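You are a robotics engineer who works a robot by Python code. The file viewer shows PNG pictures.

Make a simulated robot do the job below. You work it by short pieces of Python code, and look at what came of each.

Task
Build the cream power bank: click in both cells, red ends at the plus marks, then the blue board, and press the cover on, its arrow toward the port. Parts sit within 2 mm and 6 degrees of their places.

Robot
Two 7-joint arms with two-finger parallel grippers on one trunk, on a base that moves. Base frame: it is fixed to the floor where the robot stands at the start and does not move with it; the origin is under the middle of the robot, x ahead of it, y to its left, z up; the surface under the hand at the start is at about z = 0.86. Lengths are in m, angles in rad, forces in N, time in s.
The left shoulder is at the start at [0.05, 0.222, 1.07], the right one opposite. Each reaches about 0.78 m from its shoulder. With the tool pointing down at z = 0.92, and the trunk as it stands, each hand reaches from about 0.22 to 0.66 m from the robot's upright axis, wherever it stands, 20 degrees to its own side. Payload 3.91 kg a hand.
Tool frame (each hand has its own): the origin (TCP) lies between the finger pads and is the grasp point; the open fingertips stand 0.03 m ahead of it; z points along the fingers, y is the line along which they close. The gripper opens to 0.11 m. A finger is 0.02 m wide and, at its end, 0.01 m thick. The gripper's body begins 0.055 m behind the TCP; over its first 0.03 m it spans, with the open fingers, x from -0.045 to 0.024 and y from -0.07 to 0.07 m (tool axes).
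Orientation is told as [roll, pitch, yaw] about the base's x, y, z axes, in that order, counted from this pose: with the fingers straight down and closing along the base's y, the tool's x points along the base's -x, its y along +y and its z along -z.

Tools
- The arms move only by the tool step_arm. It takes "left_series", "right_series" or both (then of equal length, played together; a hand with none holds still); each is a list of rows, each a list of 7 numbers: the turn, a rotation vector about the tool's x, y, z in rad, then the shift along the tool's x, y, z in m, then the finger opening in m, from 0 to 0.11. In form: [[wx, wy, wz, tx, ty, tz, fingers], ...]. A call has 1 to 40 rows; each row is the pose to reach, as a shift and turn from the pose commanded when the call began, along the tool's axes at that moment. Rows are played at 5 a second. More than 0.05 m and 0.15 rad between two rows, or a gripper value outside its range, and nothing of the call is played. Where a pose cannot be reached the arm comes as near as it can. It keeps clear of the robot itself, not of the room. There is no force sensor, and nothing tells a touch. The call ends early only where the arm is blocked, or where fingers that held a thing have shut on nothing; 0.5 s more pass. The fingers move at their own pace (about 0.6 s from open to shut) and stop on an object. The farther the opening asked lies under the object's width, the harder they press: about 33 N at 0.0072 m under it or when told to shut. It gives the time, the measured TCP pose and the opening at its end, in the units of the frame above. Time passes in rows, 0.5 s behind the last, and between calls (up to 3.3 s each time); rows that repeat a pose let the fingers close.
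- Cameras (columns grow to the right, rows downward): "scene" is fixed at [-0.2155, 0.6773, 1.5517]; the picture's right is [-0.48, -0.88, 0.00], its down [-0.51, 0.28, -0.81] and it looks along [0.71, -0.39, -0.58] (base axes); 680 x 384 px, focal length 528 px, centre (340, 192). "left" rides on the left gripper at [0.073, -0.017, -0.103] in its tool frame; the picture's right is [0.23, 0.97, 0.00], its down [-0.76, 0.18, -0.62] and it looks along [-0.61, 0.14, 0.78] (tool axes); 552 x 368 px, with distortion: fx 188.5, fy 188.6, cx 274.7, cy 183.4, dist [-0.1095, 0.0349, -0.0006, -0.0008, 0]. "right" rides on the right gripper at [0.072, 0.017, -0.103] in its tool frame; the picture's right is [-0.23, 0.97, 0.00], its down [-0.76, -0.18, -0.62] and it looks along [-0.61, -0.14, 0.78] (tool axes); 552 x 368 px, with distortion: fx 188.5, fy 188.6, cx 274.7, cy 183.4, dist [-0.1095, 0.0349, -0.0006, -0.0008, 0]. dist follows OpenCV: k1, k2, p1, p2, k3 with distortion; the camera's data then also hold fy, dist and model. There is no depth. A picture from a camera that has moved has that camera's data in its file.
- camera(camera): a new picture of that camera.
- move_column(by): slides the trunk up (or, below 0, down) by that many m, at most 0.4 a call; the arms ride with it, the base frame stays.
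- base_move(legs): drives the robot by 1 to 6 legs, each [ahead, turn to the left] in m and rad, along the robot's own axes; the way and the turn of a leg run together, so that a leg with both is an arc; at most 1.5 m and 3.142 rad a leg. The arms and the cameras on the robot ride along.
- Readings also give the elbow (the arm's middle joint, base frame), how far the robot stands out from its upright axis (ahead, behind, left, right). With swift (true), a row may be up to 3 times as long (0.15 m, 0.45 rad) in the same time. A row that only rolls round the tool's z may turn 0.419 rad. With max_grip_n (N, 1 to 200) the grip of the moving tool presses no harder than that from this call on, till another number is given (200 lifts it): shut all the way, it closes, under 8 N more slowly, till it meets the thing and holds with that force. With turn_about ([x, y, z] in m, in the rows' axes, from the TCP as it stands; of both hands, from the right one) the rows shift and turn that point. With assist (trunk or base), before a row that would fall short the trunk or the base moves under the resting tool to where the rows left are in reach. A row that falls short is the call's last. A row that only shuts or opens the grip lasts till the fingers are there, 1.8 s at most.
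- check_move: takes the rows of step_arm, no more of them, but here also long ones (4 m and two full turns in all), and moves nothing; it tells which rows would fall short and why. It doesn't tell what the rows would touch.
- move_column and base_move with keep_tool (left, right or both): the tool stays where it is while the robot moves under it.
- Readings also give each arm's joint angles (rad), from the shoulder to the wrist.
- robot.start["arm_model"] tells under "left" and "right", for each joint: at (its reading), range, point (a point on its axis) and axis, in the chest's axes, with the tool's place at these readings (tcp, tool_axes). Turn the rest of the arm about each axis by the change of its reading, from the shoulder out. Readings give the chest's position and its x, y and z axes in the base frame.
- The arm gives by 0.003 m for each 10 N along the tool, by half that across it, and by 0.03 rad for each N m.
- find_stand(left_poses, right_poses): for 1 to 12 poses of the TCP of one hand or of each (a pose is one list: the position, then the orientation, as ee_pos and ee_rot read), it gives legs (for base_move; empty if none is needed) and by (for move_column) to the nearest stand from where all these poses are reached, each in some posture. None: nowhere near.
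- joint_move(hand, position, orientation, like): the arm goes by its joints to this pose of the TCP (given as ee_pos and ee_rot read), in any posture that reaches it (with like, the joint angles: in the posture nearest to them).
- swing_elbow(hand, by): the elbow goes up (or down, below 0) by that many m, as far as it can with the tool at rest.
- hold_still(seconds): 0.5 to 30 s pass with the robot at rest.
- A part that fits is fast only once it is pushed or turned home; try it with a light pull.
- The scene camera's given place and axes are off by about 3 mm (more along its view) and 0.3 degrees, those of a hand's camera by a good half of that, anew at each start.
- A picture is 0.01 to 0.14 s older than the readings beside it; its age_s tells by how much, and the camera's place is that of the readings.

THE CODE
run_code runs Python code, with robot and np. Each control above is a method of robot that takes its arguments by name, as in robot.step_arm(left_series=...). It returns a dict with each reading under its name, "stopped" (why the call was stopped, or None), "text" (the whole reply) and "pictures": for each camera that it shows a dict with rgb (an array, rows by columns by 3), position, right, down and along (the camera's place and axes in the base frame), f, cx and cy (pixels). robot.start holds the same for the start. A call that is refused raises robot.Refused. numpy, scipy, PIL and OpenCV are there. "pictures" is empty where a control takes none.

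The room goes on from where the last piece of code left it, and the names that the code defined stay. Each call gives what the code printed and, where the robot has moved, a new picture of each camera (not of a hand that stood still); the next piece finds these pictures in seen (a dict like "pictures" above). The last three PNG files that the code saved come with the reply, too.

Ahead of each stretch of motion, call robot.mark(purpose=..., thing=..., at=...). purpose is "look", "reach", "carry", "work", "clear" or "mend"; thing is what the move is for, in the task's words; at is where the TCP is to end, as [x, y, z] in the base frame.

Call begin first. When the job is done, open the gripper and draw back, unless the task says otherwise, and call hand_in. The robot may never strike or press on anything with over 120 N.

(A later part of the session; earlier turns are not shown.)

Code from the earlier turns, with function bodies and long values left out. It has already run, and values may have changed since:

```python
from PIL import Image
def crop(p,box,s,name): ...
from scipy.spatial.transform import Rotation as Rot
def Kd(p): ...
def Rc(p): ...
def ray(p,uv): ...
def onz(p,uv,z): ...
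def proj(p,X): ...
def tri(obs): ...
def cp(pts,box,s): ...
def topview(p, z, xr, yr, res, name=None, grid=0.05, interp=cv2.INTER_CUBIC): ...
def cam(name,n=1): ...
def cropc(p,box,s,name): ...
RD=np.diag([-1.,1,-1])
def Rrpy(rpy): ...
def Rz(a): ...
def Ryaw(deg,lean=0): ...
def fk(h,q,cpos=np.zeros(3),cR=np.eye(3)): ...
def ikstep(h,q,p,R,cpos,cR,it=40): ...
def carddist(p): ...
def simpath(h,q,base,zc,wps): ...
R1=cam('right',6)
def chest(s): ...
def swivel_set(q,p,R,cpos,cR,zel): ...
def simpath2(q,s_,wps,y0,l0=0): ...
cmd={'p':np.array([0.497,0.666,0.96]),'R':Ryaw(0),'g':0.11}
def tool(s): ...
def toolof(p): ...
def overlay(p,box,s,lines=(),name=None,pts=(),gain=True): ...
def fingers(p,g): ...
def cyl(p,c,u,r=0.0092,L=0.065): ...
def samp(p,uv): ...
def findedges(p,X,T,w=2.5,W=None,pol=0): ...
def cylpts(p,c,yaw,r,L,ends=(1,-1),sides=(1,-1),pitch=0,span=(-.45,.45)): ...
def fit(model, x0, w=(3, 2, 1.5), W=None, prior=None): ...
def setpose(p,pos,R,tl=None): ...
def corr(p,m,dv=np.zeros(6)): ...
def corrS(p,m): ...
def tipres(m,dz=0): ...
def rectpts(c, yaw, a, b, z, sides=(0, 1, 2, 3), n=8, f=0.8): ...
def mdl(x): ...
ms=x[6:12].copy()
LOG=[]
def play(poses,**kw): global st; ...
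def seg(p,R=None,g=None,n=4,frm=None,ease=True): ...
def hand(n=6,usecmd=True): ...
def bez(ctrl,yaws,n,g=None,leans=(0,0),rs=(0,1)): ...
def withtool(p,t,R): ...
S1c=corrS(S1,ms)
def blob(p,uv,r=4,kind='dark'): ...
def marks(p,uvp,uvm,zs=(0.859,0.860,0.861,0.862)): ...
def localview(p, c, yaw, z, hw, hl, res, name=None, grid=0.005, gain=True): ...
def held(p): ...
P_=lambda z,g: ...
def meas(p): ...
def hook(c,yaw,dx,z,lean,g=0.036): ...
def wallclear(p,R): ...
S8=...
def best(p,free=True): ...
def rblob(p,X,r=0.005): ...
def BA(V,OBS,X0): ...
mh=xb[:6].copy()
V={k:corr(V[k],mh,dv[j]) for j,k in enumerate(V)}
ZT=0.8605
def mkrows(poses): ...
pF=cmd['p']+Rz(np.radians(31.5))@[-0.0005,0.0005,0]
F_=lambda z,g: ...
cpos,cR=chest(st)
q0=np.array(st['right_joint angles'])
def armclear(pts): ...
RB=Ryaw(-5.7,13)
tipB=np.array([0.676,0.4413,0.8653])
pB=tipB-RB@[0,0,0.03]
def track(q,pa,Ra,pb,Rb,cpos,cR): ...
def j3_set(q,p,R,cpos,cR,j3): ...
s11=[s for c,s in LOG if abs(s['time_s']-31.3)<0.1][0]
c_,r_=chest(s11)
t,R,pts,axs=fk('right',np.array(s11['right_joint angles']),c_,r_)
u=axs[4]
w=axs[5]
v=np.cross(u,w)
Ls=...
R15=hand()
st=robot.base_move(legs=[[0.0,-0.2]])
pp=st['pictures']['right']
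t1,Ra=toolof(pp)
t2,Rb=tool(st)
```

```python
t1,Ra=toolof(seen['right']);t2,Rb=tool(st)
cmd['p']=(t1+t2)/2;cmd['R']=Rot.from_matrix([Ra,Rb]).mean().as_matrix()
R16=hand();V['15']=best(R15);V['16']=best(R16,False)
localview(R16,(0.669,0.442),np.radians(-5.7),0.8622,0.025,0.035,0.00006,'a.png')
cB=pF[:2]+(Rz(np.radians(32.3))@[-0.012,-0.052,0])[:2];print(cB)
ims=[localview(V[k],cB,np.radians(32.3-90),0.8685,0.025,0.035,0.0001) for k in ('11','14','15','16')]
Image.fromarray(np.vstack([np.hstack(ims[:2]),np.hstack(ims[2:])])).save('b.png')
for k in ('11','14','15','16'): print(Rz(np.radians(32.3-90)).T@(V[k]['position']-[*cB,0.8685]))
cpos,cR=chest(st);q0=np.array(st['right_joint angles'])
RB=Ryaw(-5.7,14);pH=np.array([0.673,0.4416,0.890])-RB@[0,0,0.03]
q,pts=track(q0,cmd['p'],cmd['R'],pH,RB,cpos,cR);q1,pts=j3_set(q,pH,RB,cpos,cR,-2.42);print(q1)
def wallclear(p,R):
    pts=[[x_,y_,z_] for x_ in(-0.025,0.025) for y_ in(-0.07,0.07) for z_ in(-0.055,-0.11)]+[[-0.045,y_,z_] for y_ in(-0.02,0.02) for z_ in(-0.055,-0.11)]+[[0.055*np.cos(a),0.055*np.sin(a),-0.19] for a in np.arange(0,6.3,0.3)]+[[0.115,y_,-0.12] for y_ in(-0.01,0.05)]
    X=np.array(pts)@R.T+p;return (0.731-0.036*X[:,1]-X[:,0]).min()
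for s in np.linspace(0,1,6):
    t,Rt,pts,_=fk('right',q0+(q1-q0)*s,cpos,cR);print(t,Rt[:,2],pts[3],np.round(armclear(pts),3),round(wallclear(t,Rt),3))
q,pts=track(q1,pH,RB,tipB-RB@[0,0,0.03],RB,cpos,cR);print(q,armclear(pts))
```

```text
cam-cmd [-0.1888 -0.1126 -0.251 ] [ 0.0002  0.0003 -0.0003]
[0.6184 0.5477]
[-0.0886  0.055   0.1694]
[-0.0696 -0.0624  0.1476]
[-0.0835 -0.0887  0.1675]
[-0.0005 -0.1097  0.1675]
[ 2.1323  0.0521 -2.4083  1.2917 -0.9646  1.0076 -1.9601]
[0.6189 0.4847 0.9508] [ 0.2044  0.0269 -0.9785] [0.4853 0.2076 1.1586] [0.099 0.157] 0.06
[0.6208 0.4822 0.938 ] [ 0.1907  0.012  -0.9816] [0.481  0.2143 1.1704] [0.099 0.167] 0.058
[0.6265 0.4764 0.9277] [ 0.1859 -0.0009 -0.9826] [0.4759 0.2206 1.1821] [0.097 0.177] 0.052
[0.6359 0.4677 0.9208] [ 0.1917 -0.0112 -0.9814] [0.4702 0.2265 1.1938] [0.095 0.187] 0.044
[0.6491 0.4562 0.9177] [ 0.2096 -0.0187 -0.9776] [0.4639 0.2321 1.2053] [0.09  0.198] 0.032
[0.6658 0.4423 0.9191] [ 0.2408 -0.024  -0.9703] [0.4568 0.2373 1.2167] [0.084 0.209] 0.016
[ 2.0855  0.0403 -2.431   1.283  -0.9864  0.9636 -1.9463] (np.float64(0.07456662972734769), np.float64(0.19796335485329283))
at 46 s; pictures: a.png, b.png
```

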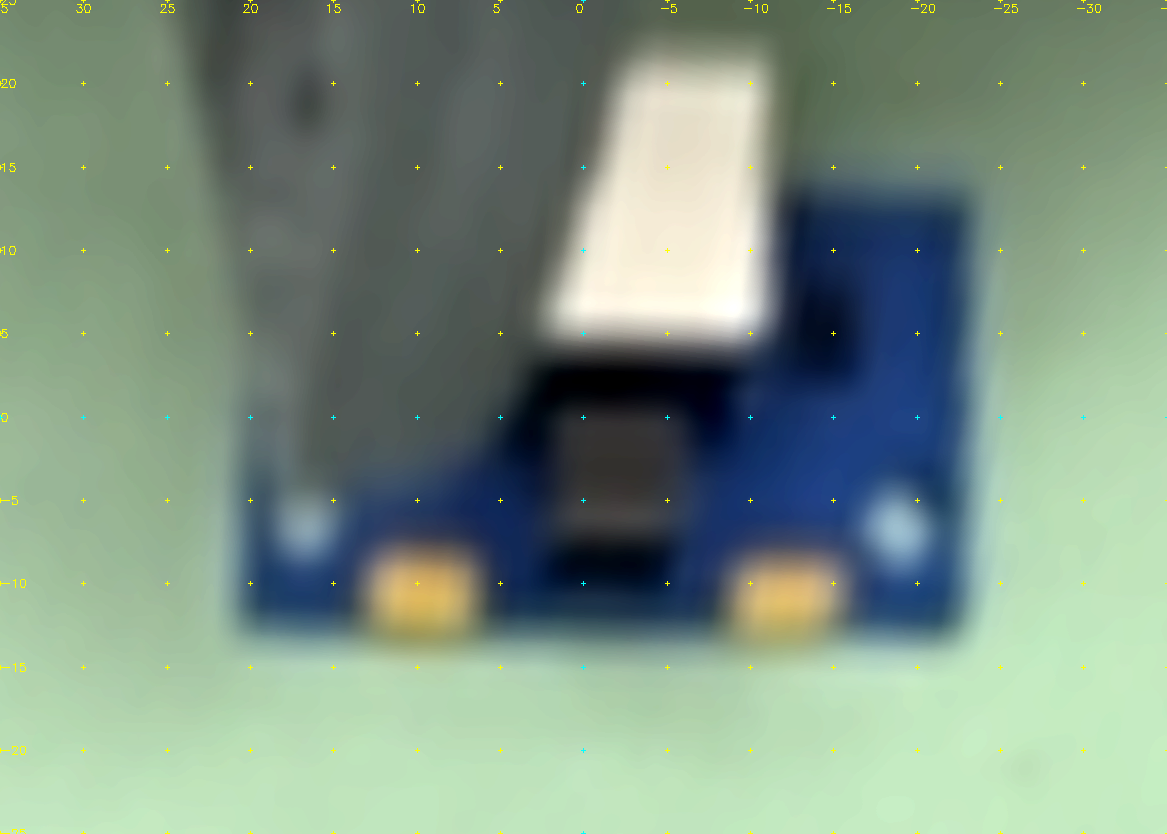

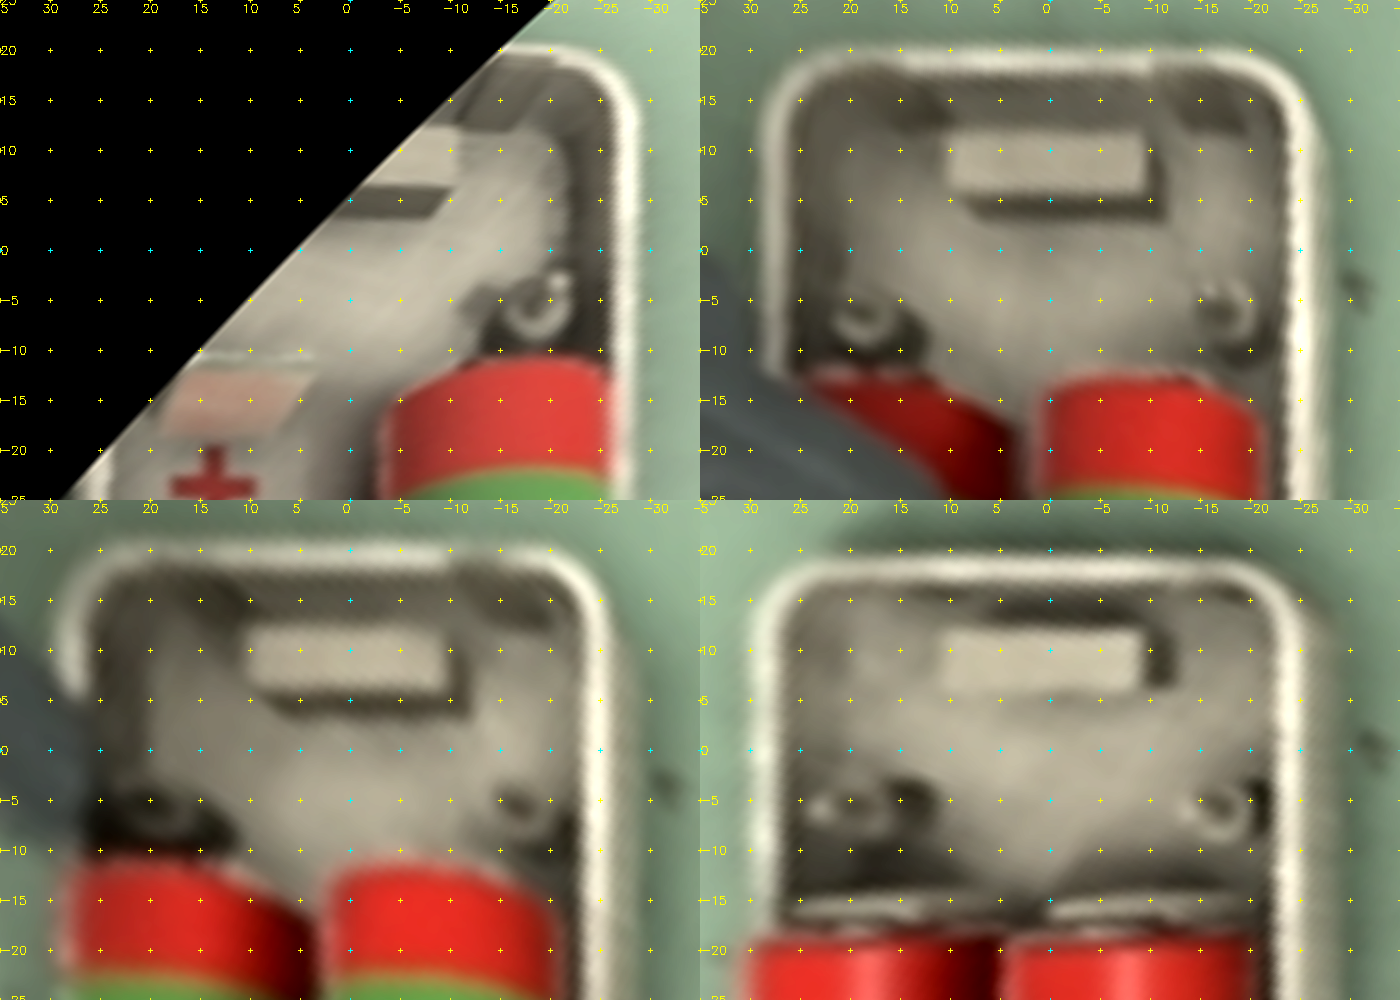

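```python
def rpy(R): return [float(v) for v in Rot.from_matrix(R@RD).as_euler('xyz')]
RB=Ryaw(-6.0,14);pH=np.array([0.674,0.4405,0.890])-RB@[0,0,0.03]
st=robot.joint_move(hand='right',position=[float(v) for v in pH],orientation=rpy(RB),like=[float(v) for v in q1]);print(st['text'])
cmd['p']=pH.copy();cmd['R']=RB
def clr(s=None):
    s=s or st;c_,r_=chest(s);t,R,pts,axs=fk('right',np.array(s['right_joint angles']),c_,r_);print('card',np.round(armclear(pts),3),'wall',round(wallclear(t,R),3))
clr();R17=hand();print((R17['meas'][0]-pH)*1000)
localview(R17,(0.669,0.441),np.radians(-6),0.8622,0.025,0.035,0.00006,'a.png');print(Rz(np.radians(-6)).T@(R17['position']-[0.669,0.441,0.8622]))
overlay(cam('left',3),(0,70,160,290),5,[],'b.png');
```

```text
time_s: 48.0
left_ee_pos: [0.3101, 0.7523, 1.1848]
left_ee_rot: [-0.001, 0.0, 0.182]
left_finger_gap: 0.1094
left_joint angles: [0.14, 2.199, 0.597, 1.874, -0.679, 1.946, -2.499]
left_elbow: [0.0676, 0.8539, 1.2542]
right_ee_pos: [0.6668, 0.4404, 0.9195]
right_ee_rot: [0.004, -0.246, -0.108]
right_finger_gap: 0.0264
right_joint angles: [2.114, 0.079, -2.361, 1.297, -1.023, 1.033, -1.929]
right_elbow: [0.4614, 0.2275, 1.2114]
trunk travel left (down, up): [-0.312, 0.17]
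robot x, y, heading: [0.111, 0.4015, 0.183]
stands out: [0.585, 0.293, 0.531, 0.301]
chest position: [0.1111, 0.4011, 1.0707]
chest axes: [[0.9833, 0.1822, 0.0], [-0.1822, 0.9833, 0.0001], [0.0, -0.0001, 1.0]]
card [0.081 0.204] wall 0.017
cam-cmd [-1.9225 -0.1862 -0.1055] [ 0.003  -0.0011 -0.0007]
[ 0.0179 -0.8586  0.3911]
[-0.0981  0.0184  0.1392]
at 48 s; pictures: scene, right, a.png, b.png
```

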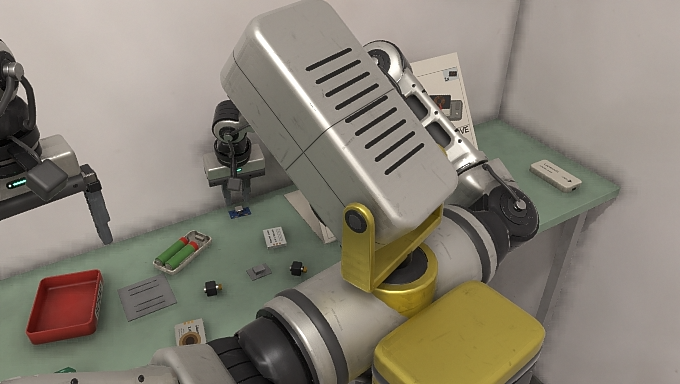

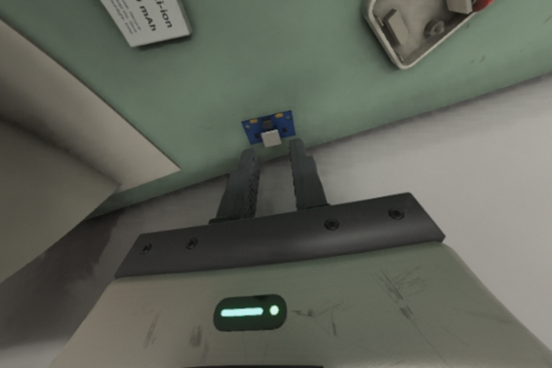

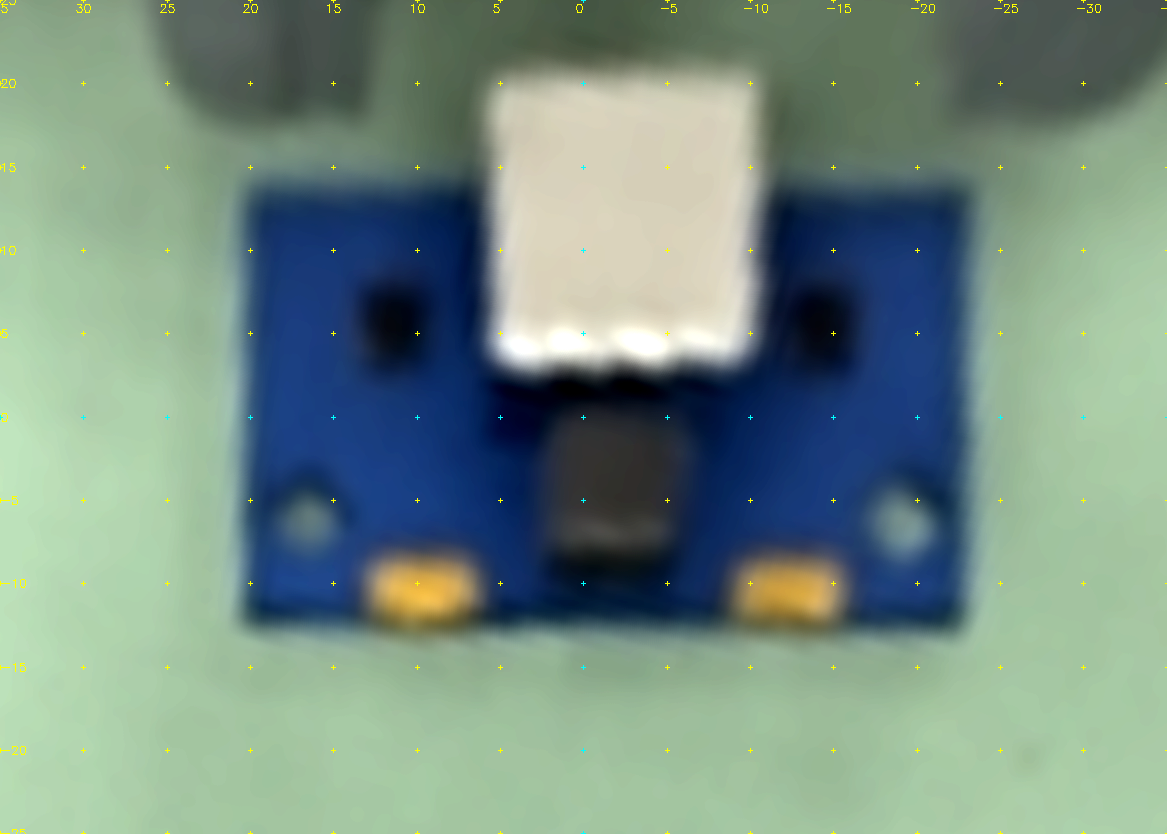

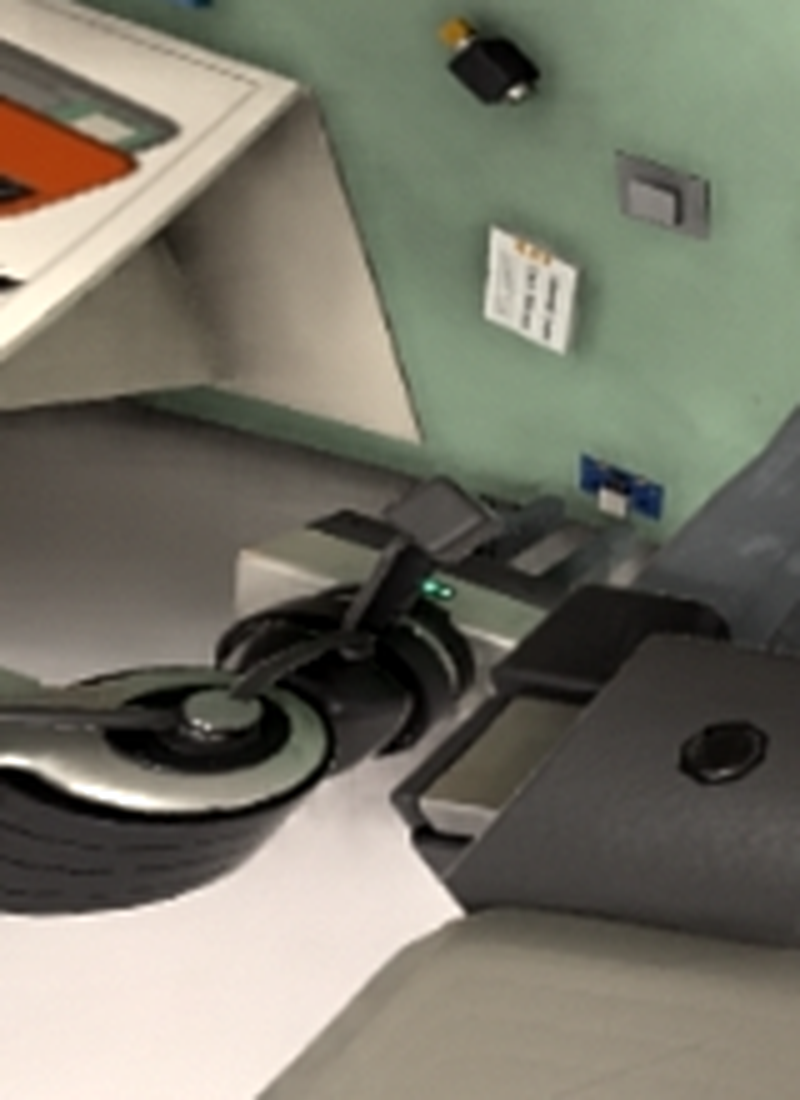

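```python
RB=Ryaw(-6.3,14);tipB=np.array([0.669,0.441,0.8652])+Rz(np.radians(-6))@[0.0073,-0.0013,0];pB=tipB-RB@[0,0,0.03]
play(seg(pB,RB,0.026,4));clr()
R18=hand()
localview(R18,(0.669,0.441),np.radians(-6),0.8622,0.025,0.035,0.00006,'a.png')
overlay(R18,(220,115,330,195),12,fingers(R18,0.0264),'b.png');
```

```text
t 49.2 stopped None gap 0.0264 pos [0.6695 0.4383 0.8942] err [ 0.5897 -1.4405 -0.1089] roterr [ 0.0017 -0.0019  0.0024] 
   q [2.014, 0.124, -2.281, 1.297, -1.169, 1.056, -1.873] elbow [0.4749, 0.2224, 1.1891] chest 1.071
card [0.064 0.18 ] wall 0.014
cam-cmd [-0.1608 -1.4607  1.3254] [ 0.001  -0.002   0.0054]
at 49 s; pictures: scene, right, a.png, b.png
```

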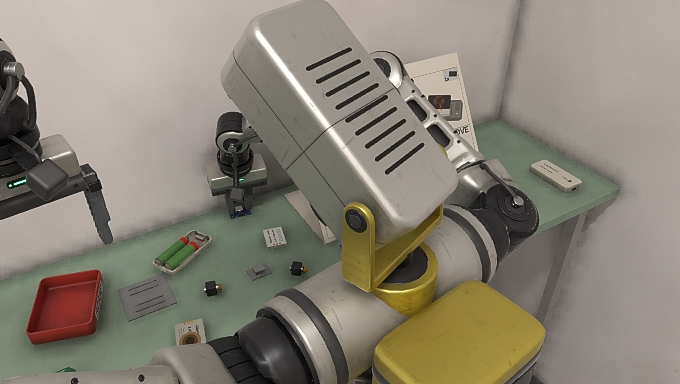

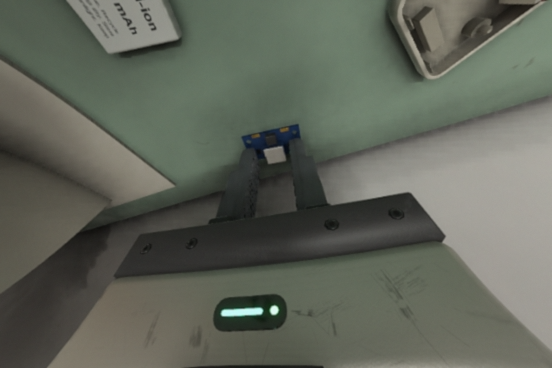

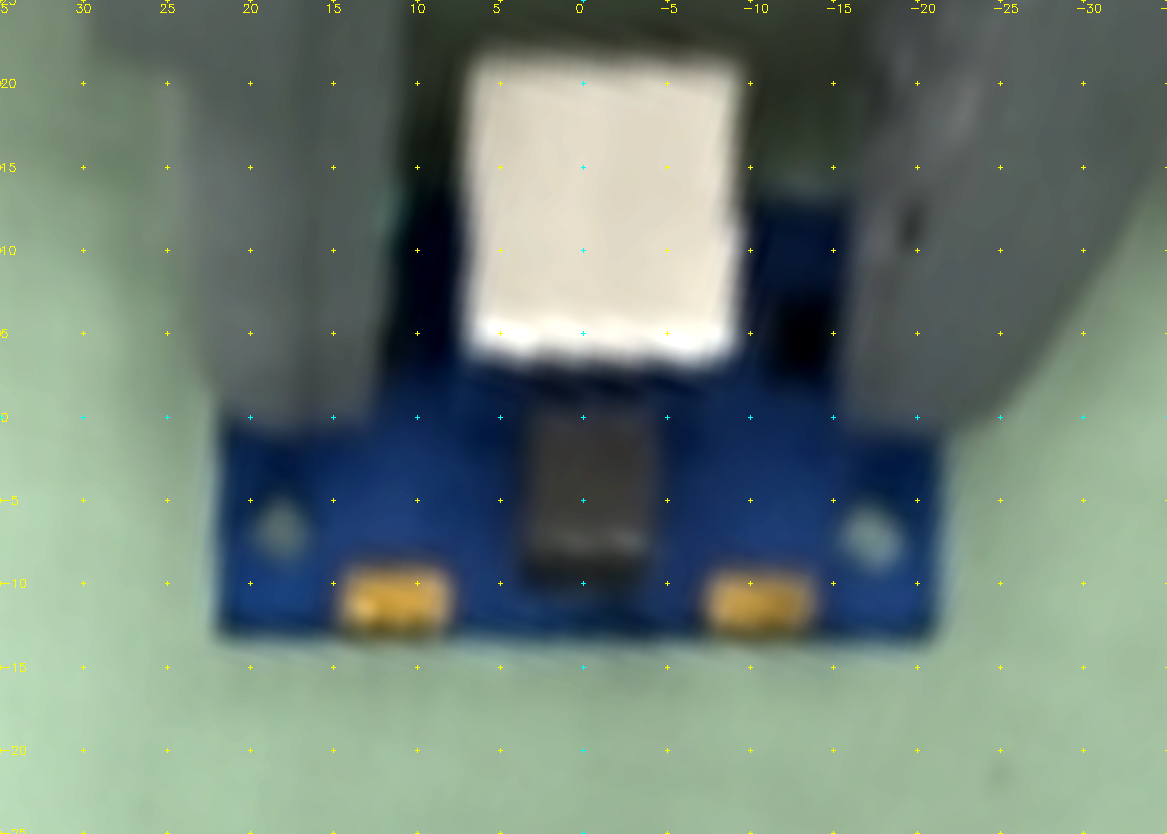

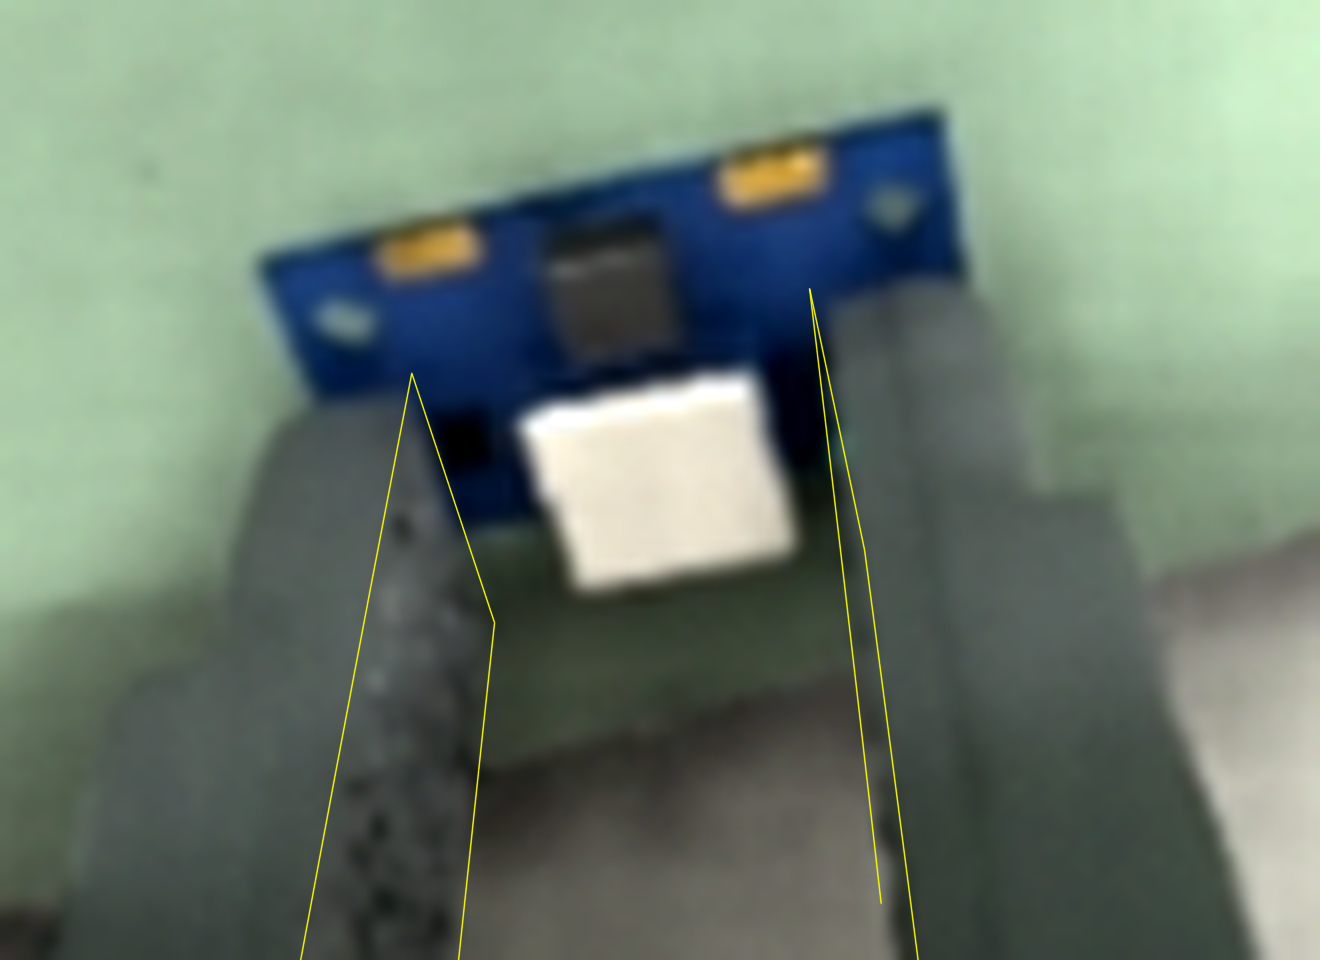

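```python
pG=cmd['p']+[0,0.001,-0.0003]
play([(pG,RB,0.005)]);clr()
assert 0.011<st['right_finger_gap']<0.016
yB=32.3-90;RP=Ryaw(yB,14);tipP=np.r_[cB,0.887]+Rz(np.radians(yB))@[0.0078,0.0005,0];pP=tipP-RP@[0,0,0.03]
poses=bez([pG+[-0.004,0,0.045],(0.63,0.47,0.945),pP+[0,0,0.035],pP],(-6.3,yB),13,leans=(14,14),rs=(0.2,1))
print([round(wallclear(p,R),3) for p,R,g in poses],max(Rot.from_matrix(a[1].T@b[1]).magnitude() for a,b in zip(poses,poses[1:])))
r=robot.check_move(right_series=mkrows(poses));print(r['text'])
if 'every row' in r['text'] and min(wallclear(p,R) for p,R,g in poses)>0.012:
    robot.mark(purpose='carry',thing='blue board',at=[float(pP[0]),float(pP[1]),0.9025])
    play(poses);clr()
    R19=hand()
    localview(R19,cB,np.radians(yB),0.8688,0.035,0.04,0.00007,'a.png')
    localview(R19,cB,np.radians(yB),0.887-0.003,0.035,0.04,0.00007,'b.png')
    overlay(cam('scene',4),(130,200,250,290),10,[],'c.png');
```

```text
t 49.9 stopped None gap 0.0137 pos [0.6703 0.4401 0.8944] err [ 1.3897 -0.6405  0.3911] roterr [-0.001  -0.0005  0.0047] 
   q [1.995, 0.133, -2.246, 1.292, -1.203, 1.08, -1.862] elbow [0.4779, 0.219, 1.1825] chest 1.0709
card [0.063 0.176] wall 0.014
[np.float64(0.014), np.float64(0.017), np.float64(0.021), np.float64(0.025), np.float64(0.031), np.float64(0.034), np.float64(0.034), np.float64(0.033), np.float64(0.032), np.float64(0.031), np.float64(0.029), np.float64(0.028), np.float64(0.026)] 0.10769682447416554
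every row is in reach
t 52.9 stopped None gap 0.0137 pos [0.6185 0.547  0.9165] err [-0.568  -0.508   0.3911] roterr [0.0004 0.0037 0.0033] 
   q [1.861, -0.279, -2.087, 0.777, -1.147, 1.515, -1.009] elbow [0.4506, 0.3374, 1.1418] chest 1.071
card [0.148 0.176] wall 0.028
cam-cmd [-1.9844 -1.0298 -0.853 ] [-0.0003  0.004   0.0027]
at 53 s; pictures: scene, right, a.png, b.png, c.png
```

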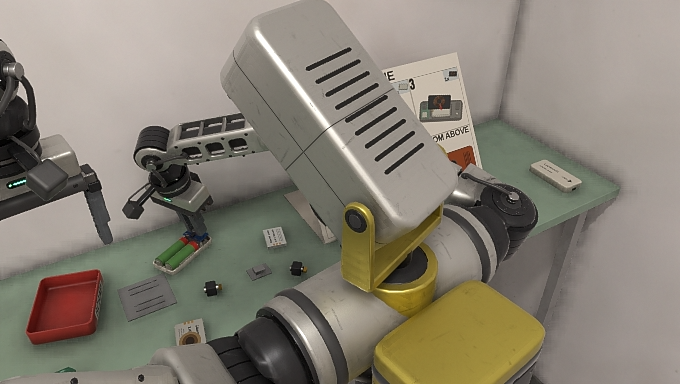

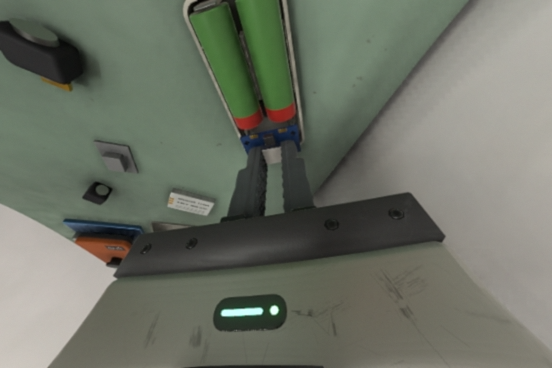

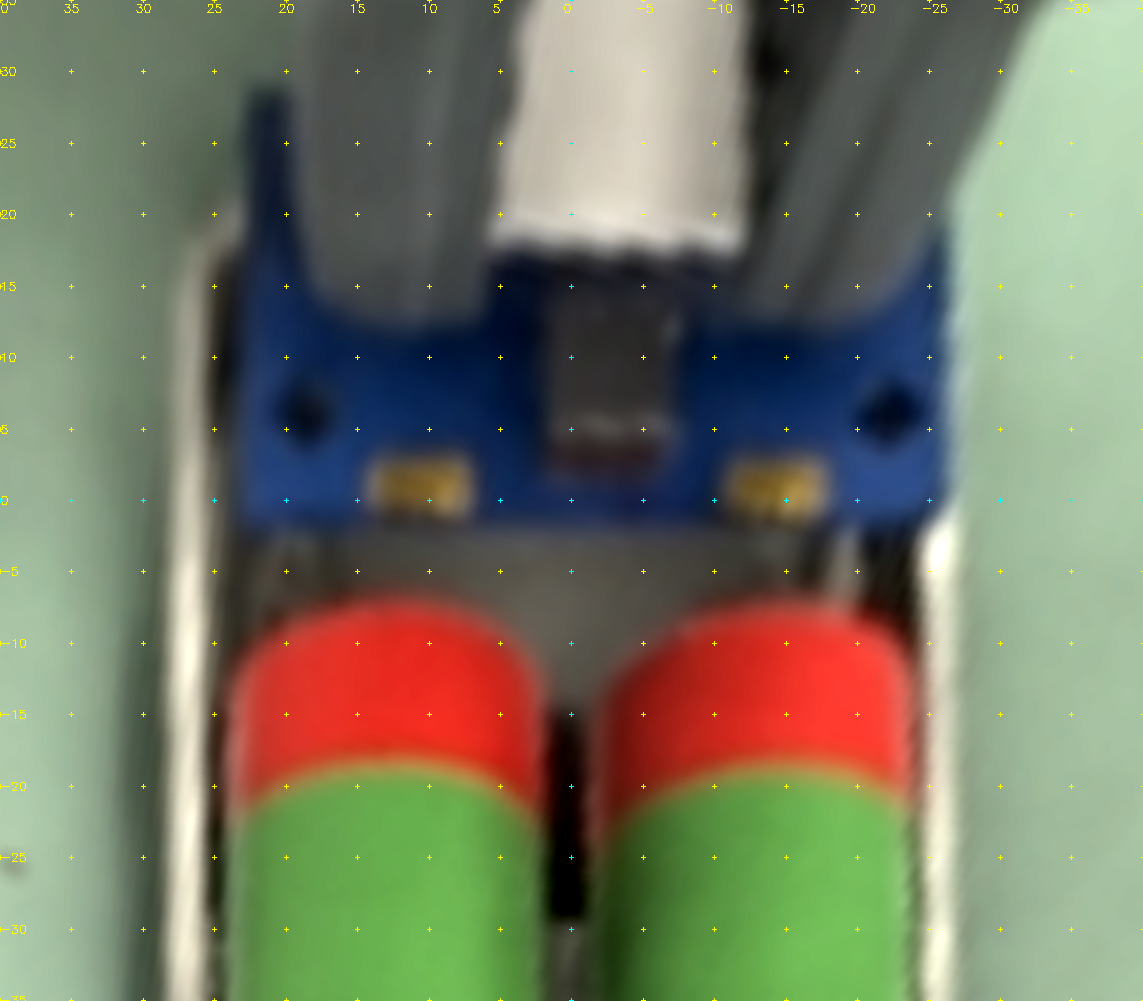

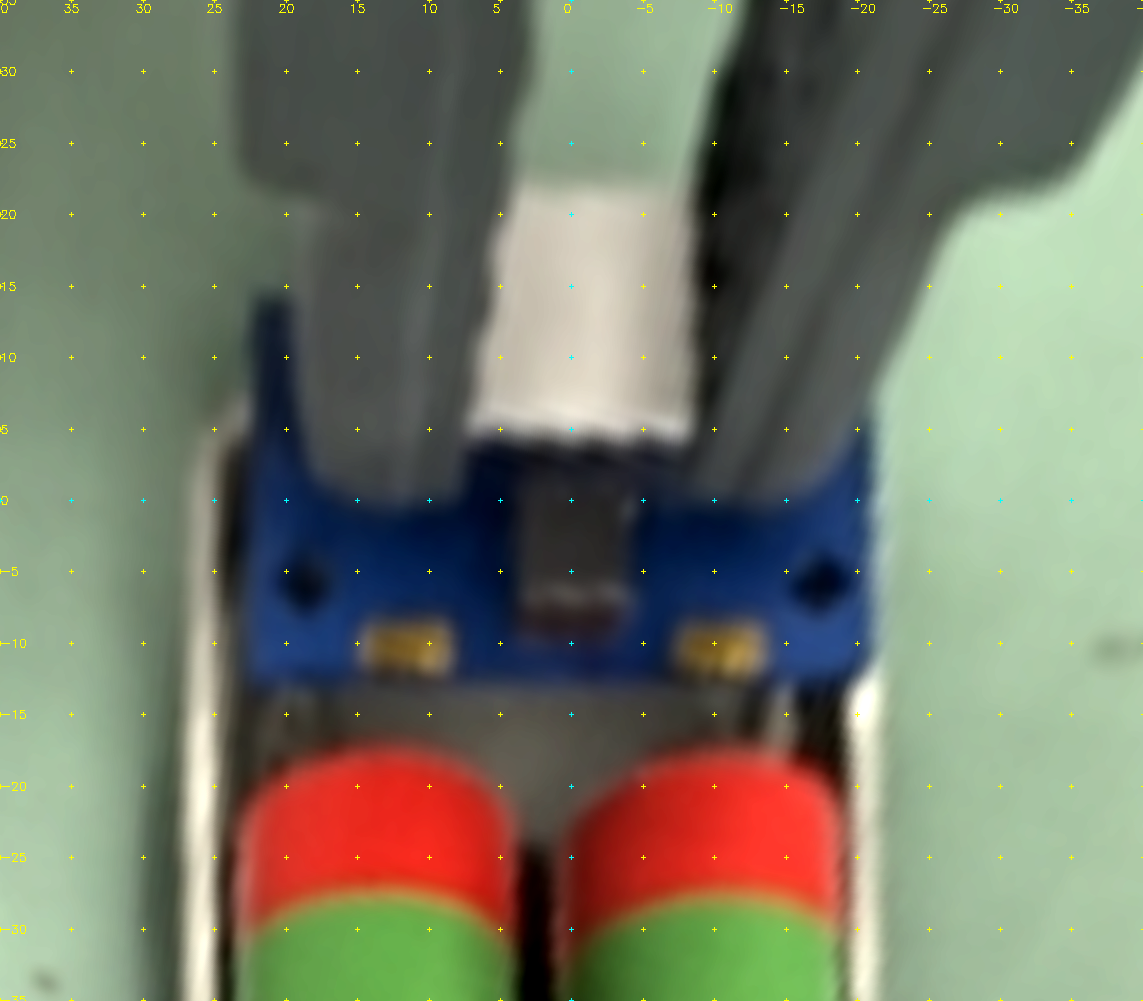

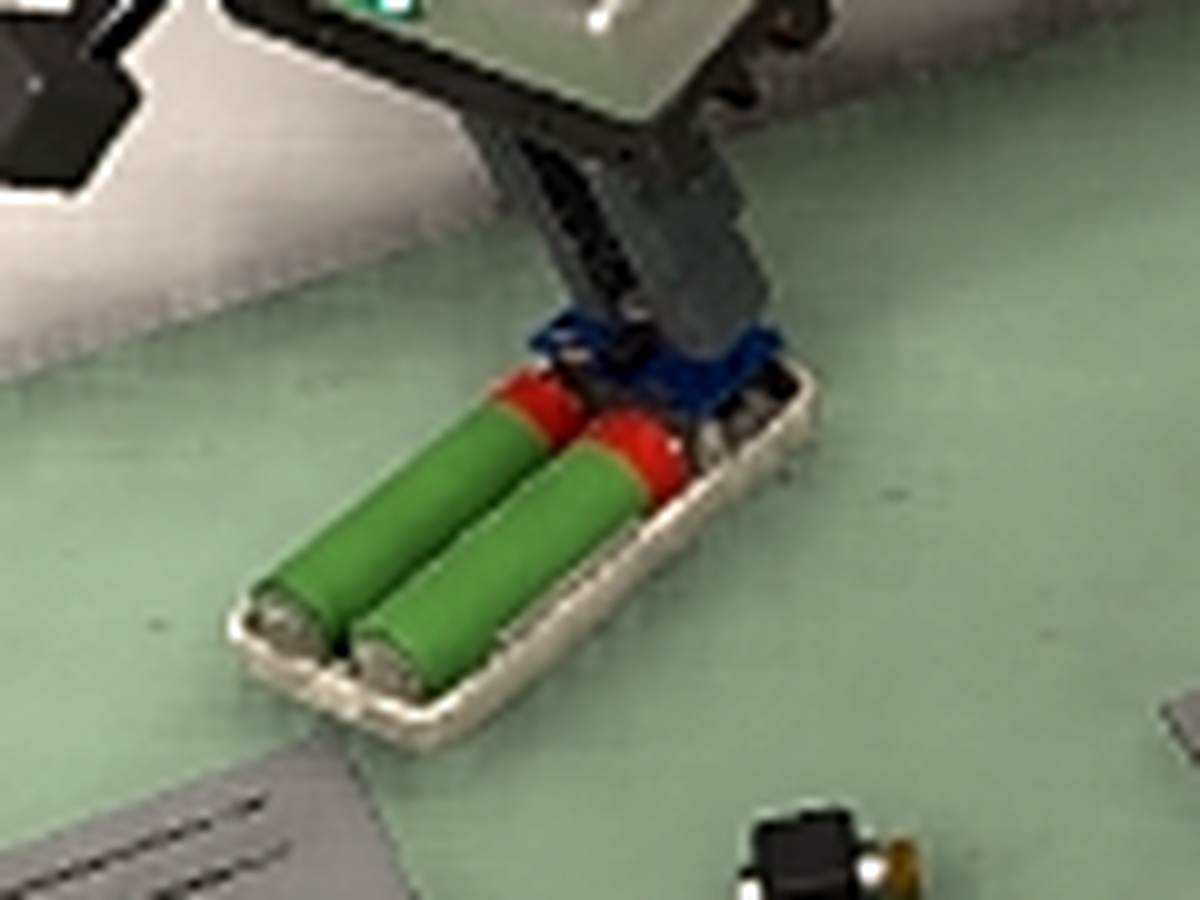

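```python
RP=Ryaw(yB-0.7,14);tipP=np.r_[cB,0.887]+Rz(np.radians(yB))@[0.0081,0.0007,0]
B_=lambda dz,g=0.005:(tipP-RP@[0,0,0.03]-[0,0,dz],RP,g)
play([B_(0.003),B_(0.007),B_(0.010)])
R20=hand()
a=localview(R20,cB,np.radians(yB),0.8741,0.035,0.04,0.00007,'a.png')
localview(R20,cB,np.radians(yB),0.8835,0.035,0.04,0.00007,'b.png')
overlay(cam('scene',4),(130,200,250,290),10,[],'c.png');
```

```text
t 54.0 stopped None gap 0.0137 pos [0.6195 0.5468 0.9047] err [ 0.0274 -0.6082 -1.4089] roterr [-0.0009  0.004  -0.0017] 
   q [1.843, -0.283, -2.096, 0.775, -1.154, 1.503, -0.991] elbow [0.4515, 0.3393, 1.1374] chest 1.071
cam-cmd [-0.4858  0.6504 -1.0298] [-0.0001  0.0029  0.0028]
at 54 s; pictures: scene, right, a.png, b.png, c.png
```

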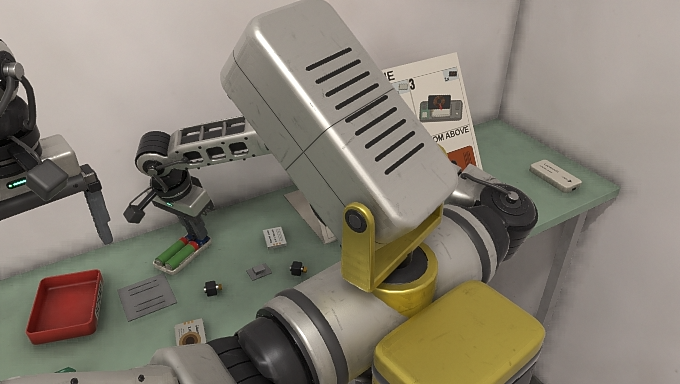

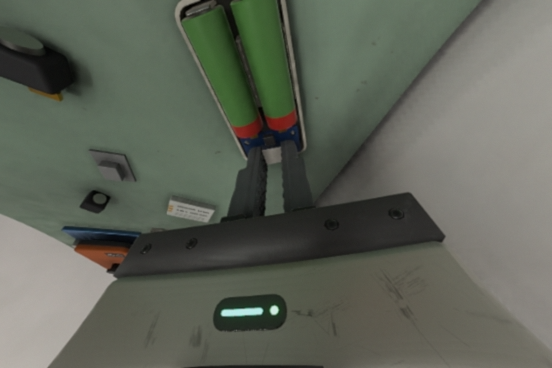

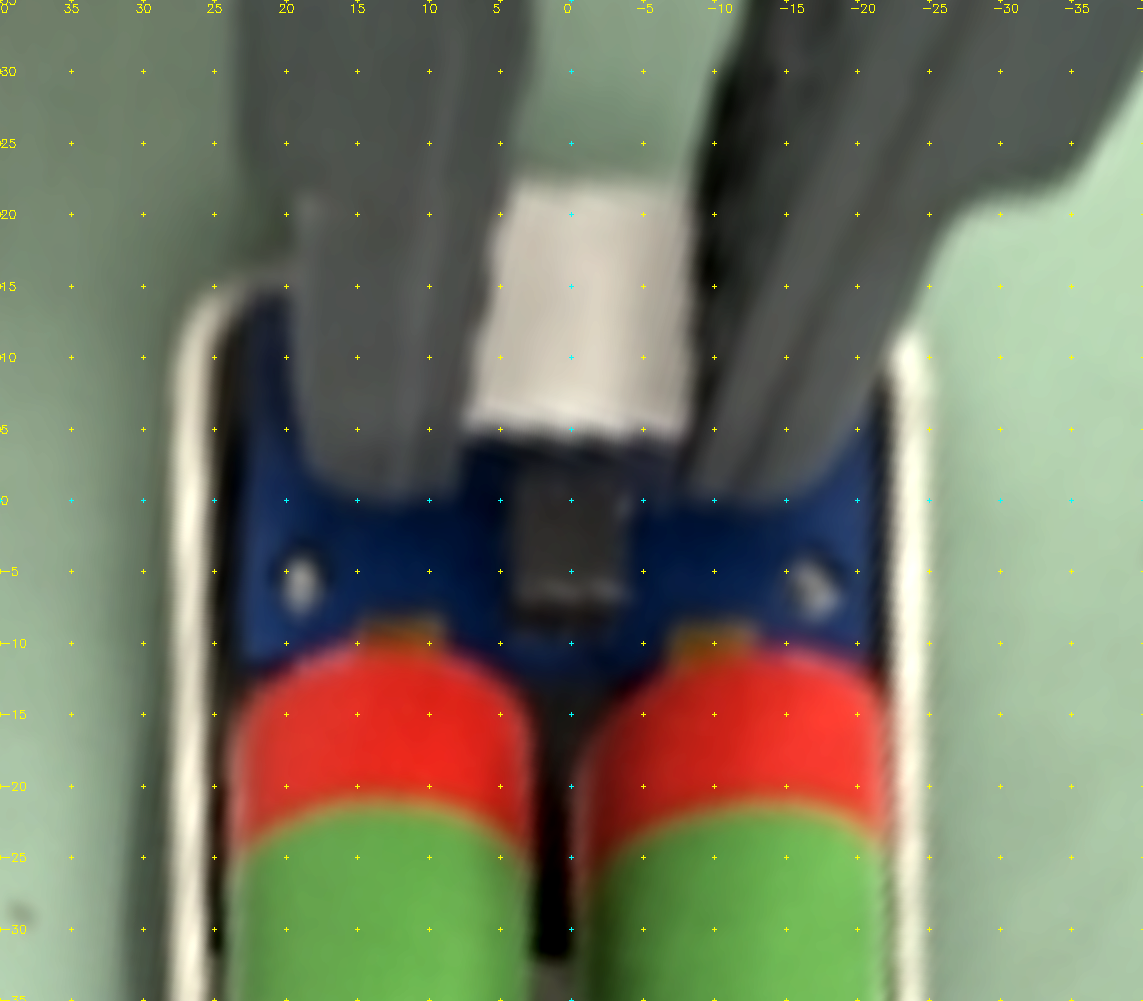

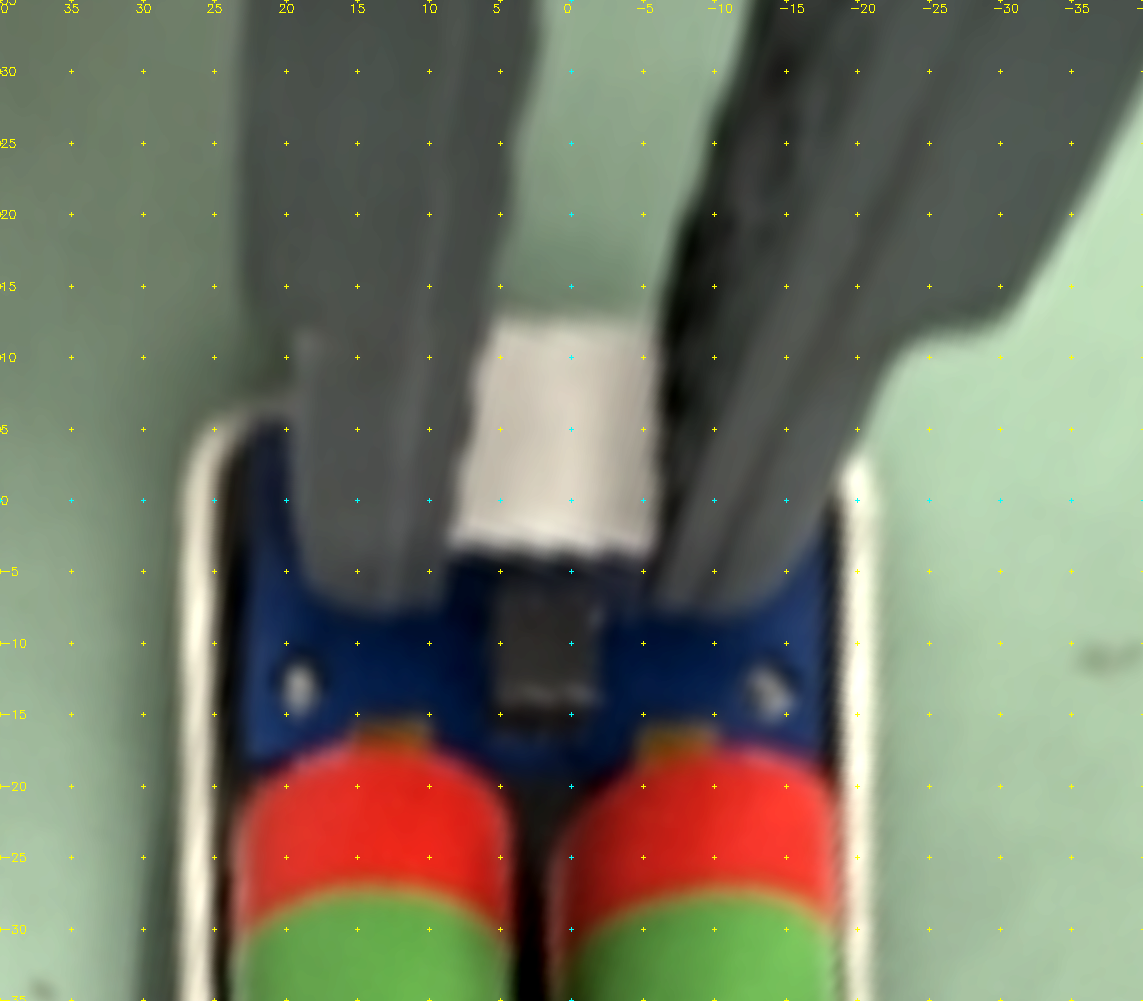

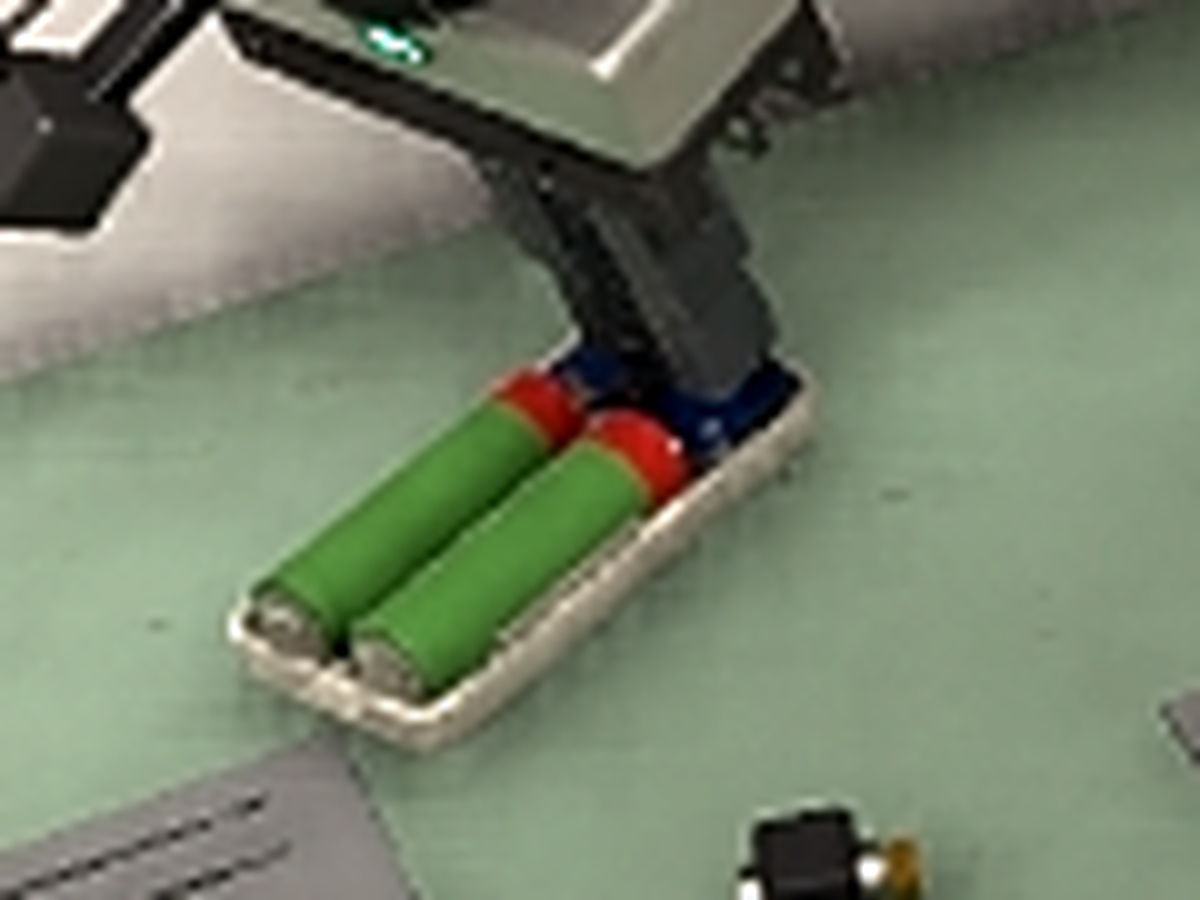

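```python
robot.mark(purpose='work',thing='blue board',at=[float(v) for v in B_(0.0135)[0]])
play([B_(0.0125),B_(0.015),B_(0.018),B_(0.0205)])
R21=hand();m21=meas(R21)
localview(m21,cB,np.radians(yB),0.8711,0.035,0.04,0.00007,'a.png')
a=overlay(R20,(230,115,315,175),9,[]);b=overlay(R21,(230,115,315,175),9,[]);Image.fromarray(np.hstack([a,b])).save('b.png')
S21=cam('scene',4);overlay(S21,(130,200,250,290),10,[],'c.png');
```

```text
t 55.1 stopped None gap 0.0137 pos [0.6185 0.5465 0.9028] err [-0.9726 -0.9082  7.1911] roterr [ 0.0008 -0.0063  0.0007] 
   q [1.808, -0.272, -2.042, 0.77, -1.227, 1.518, -0.979] elbow [0.4579, 0.3356, 1.1323] chest 1.0714
cam-cmd [-0.792  -1.0698  6.9012] [ 0.0026 -0.0019  0.0016]
at 55 s; pictures: scene, right, a.png, b.png, c.png
```

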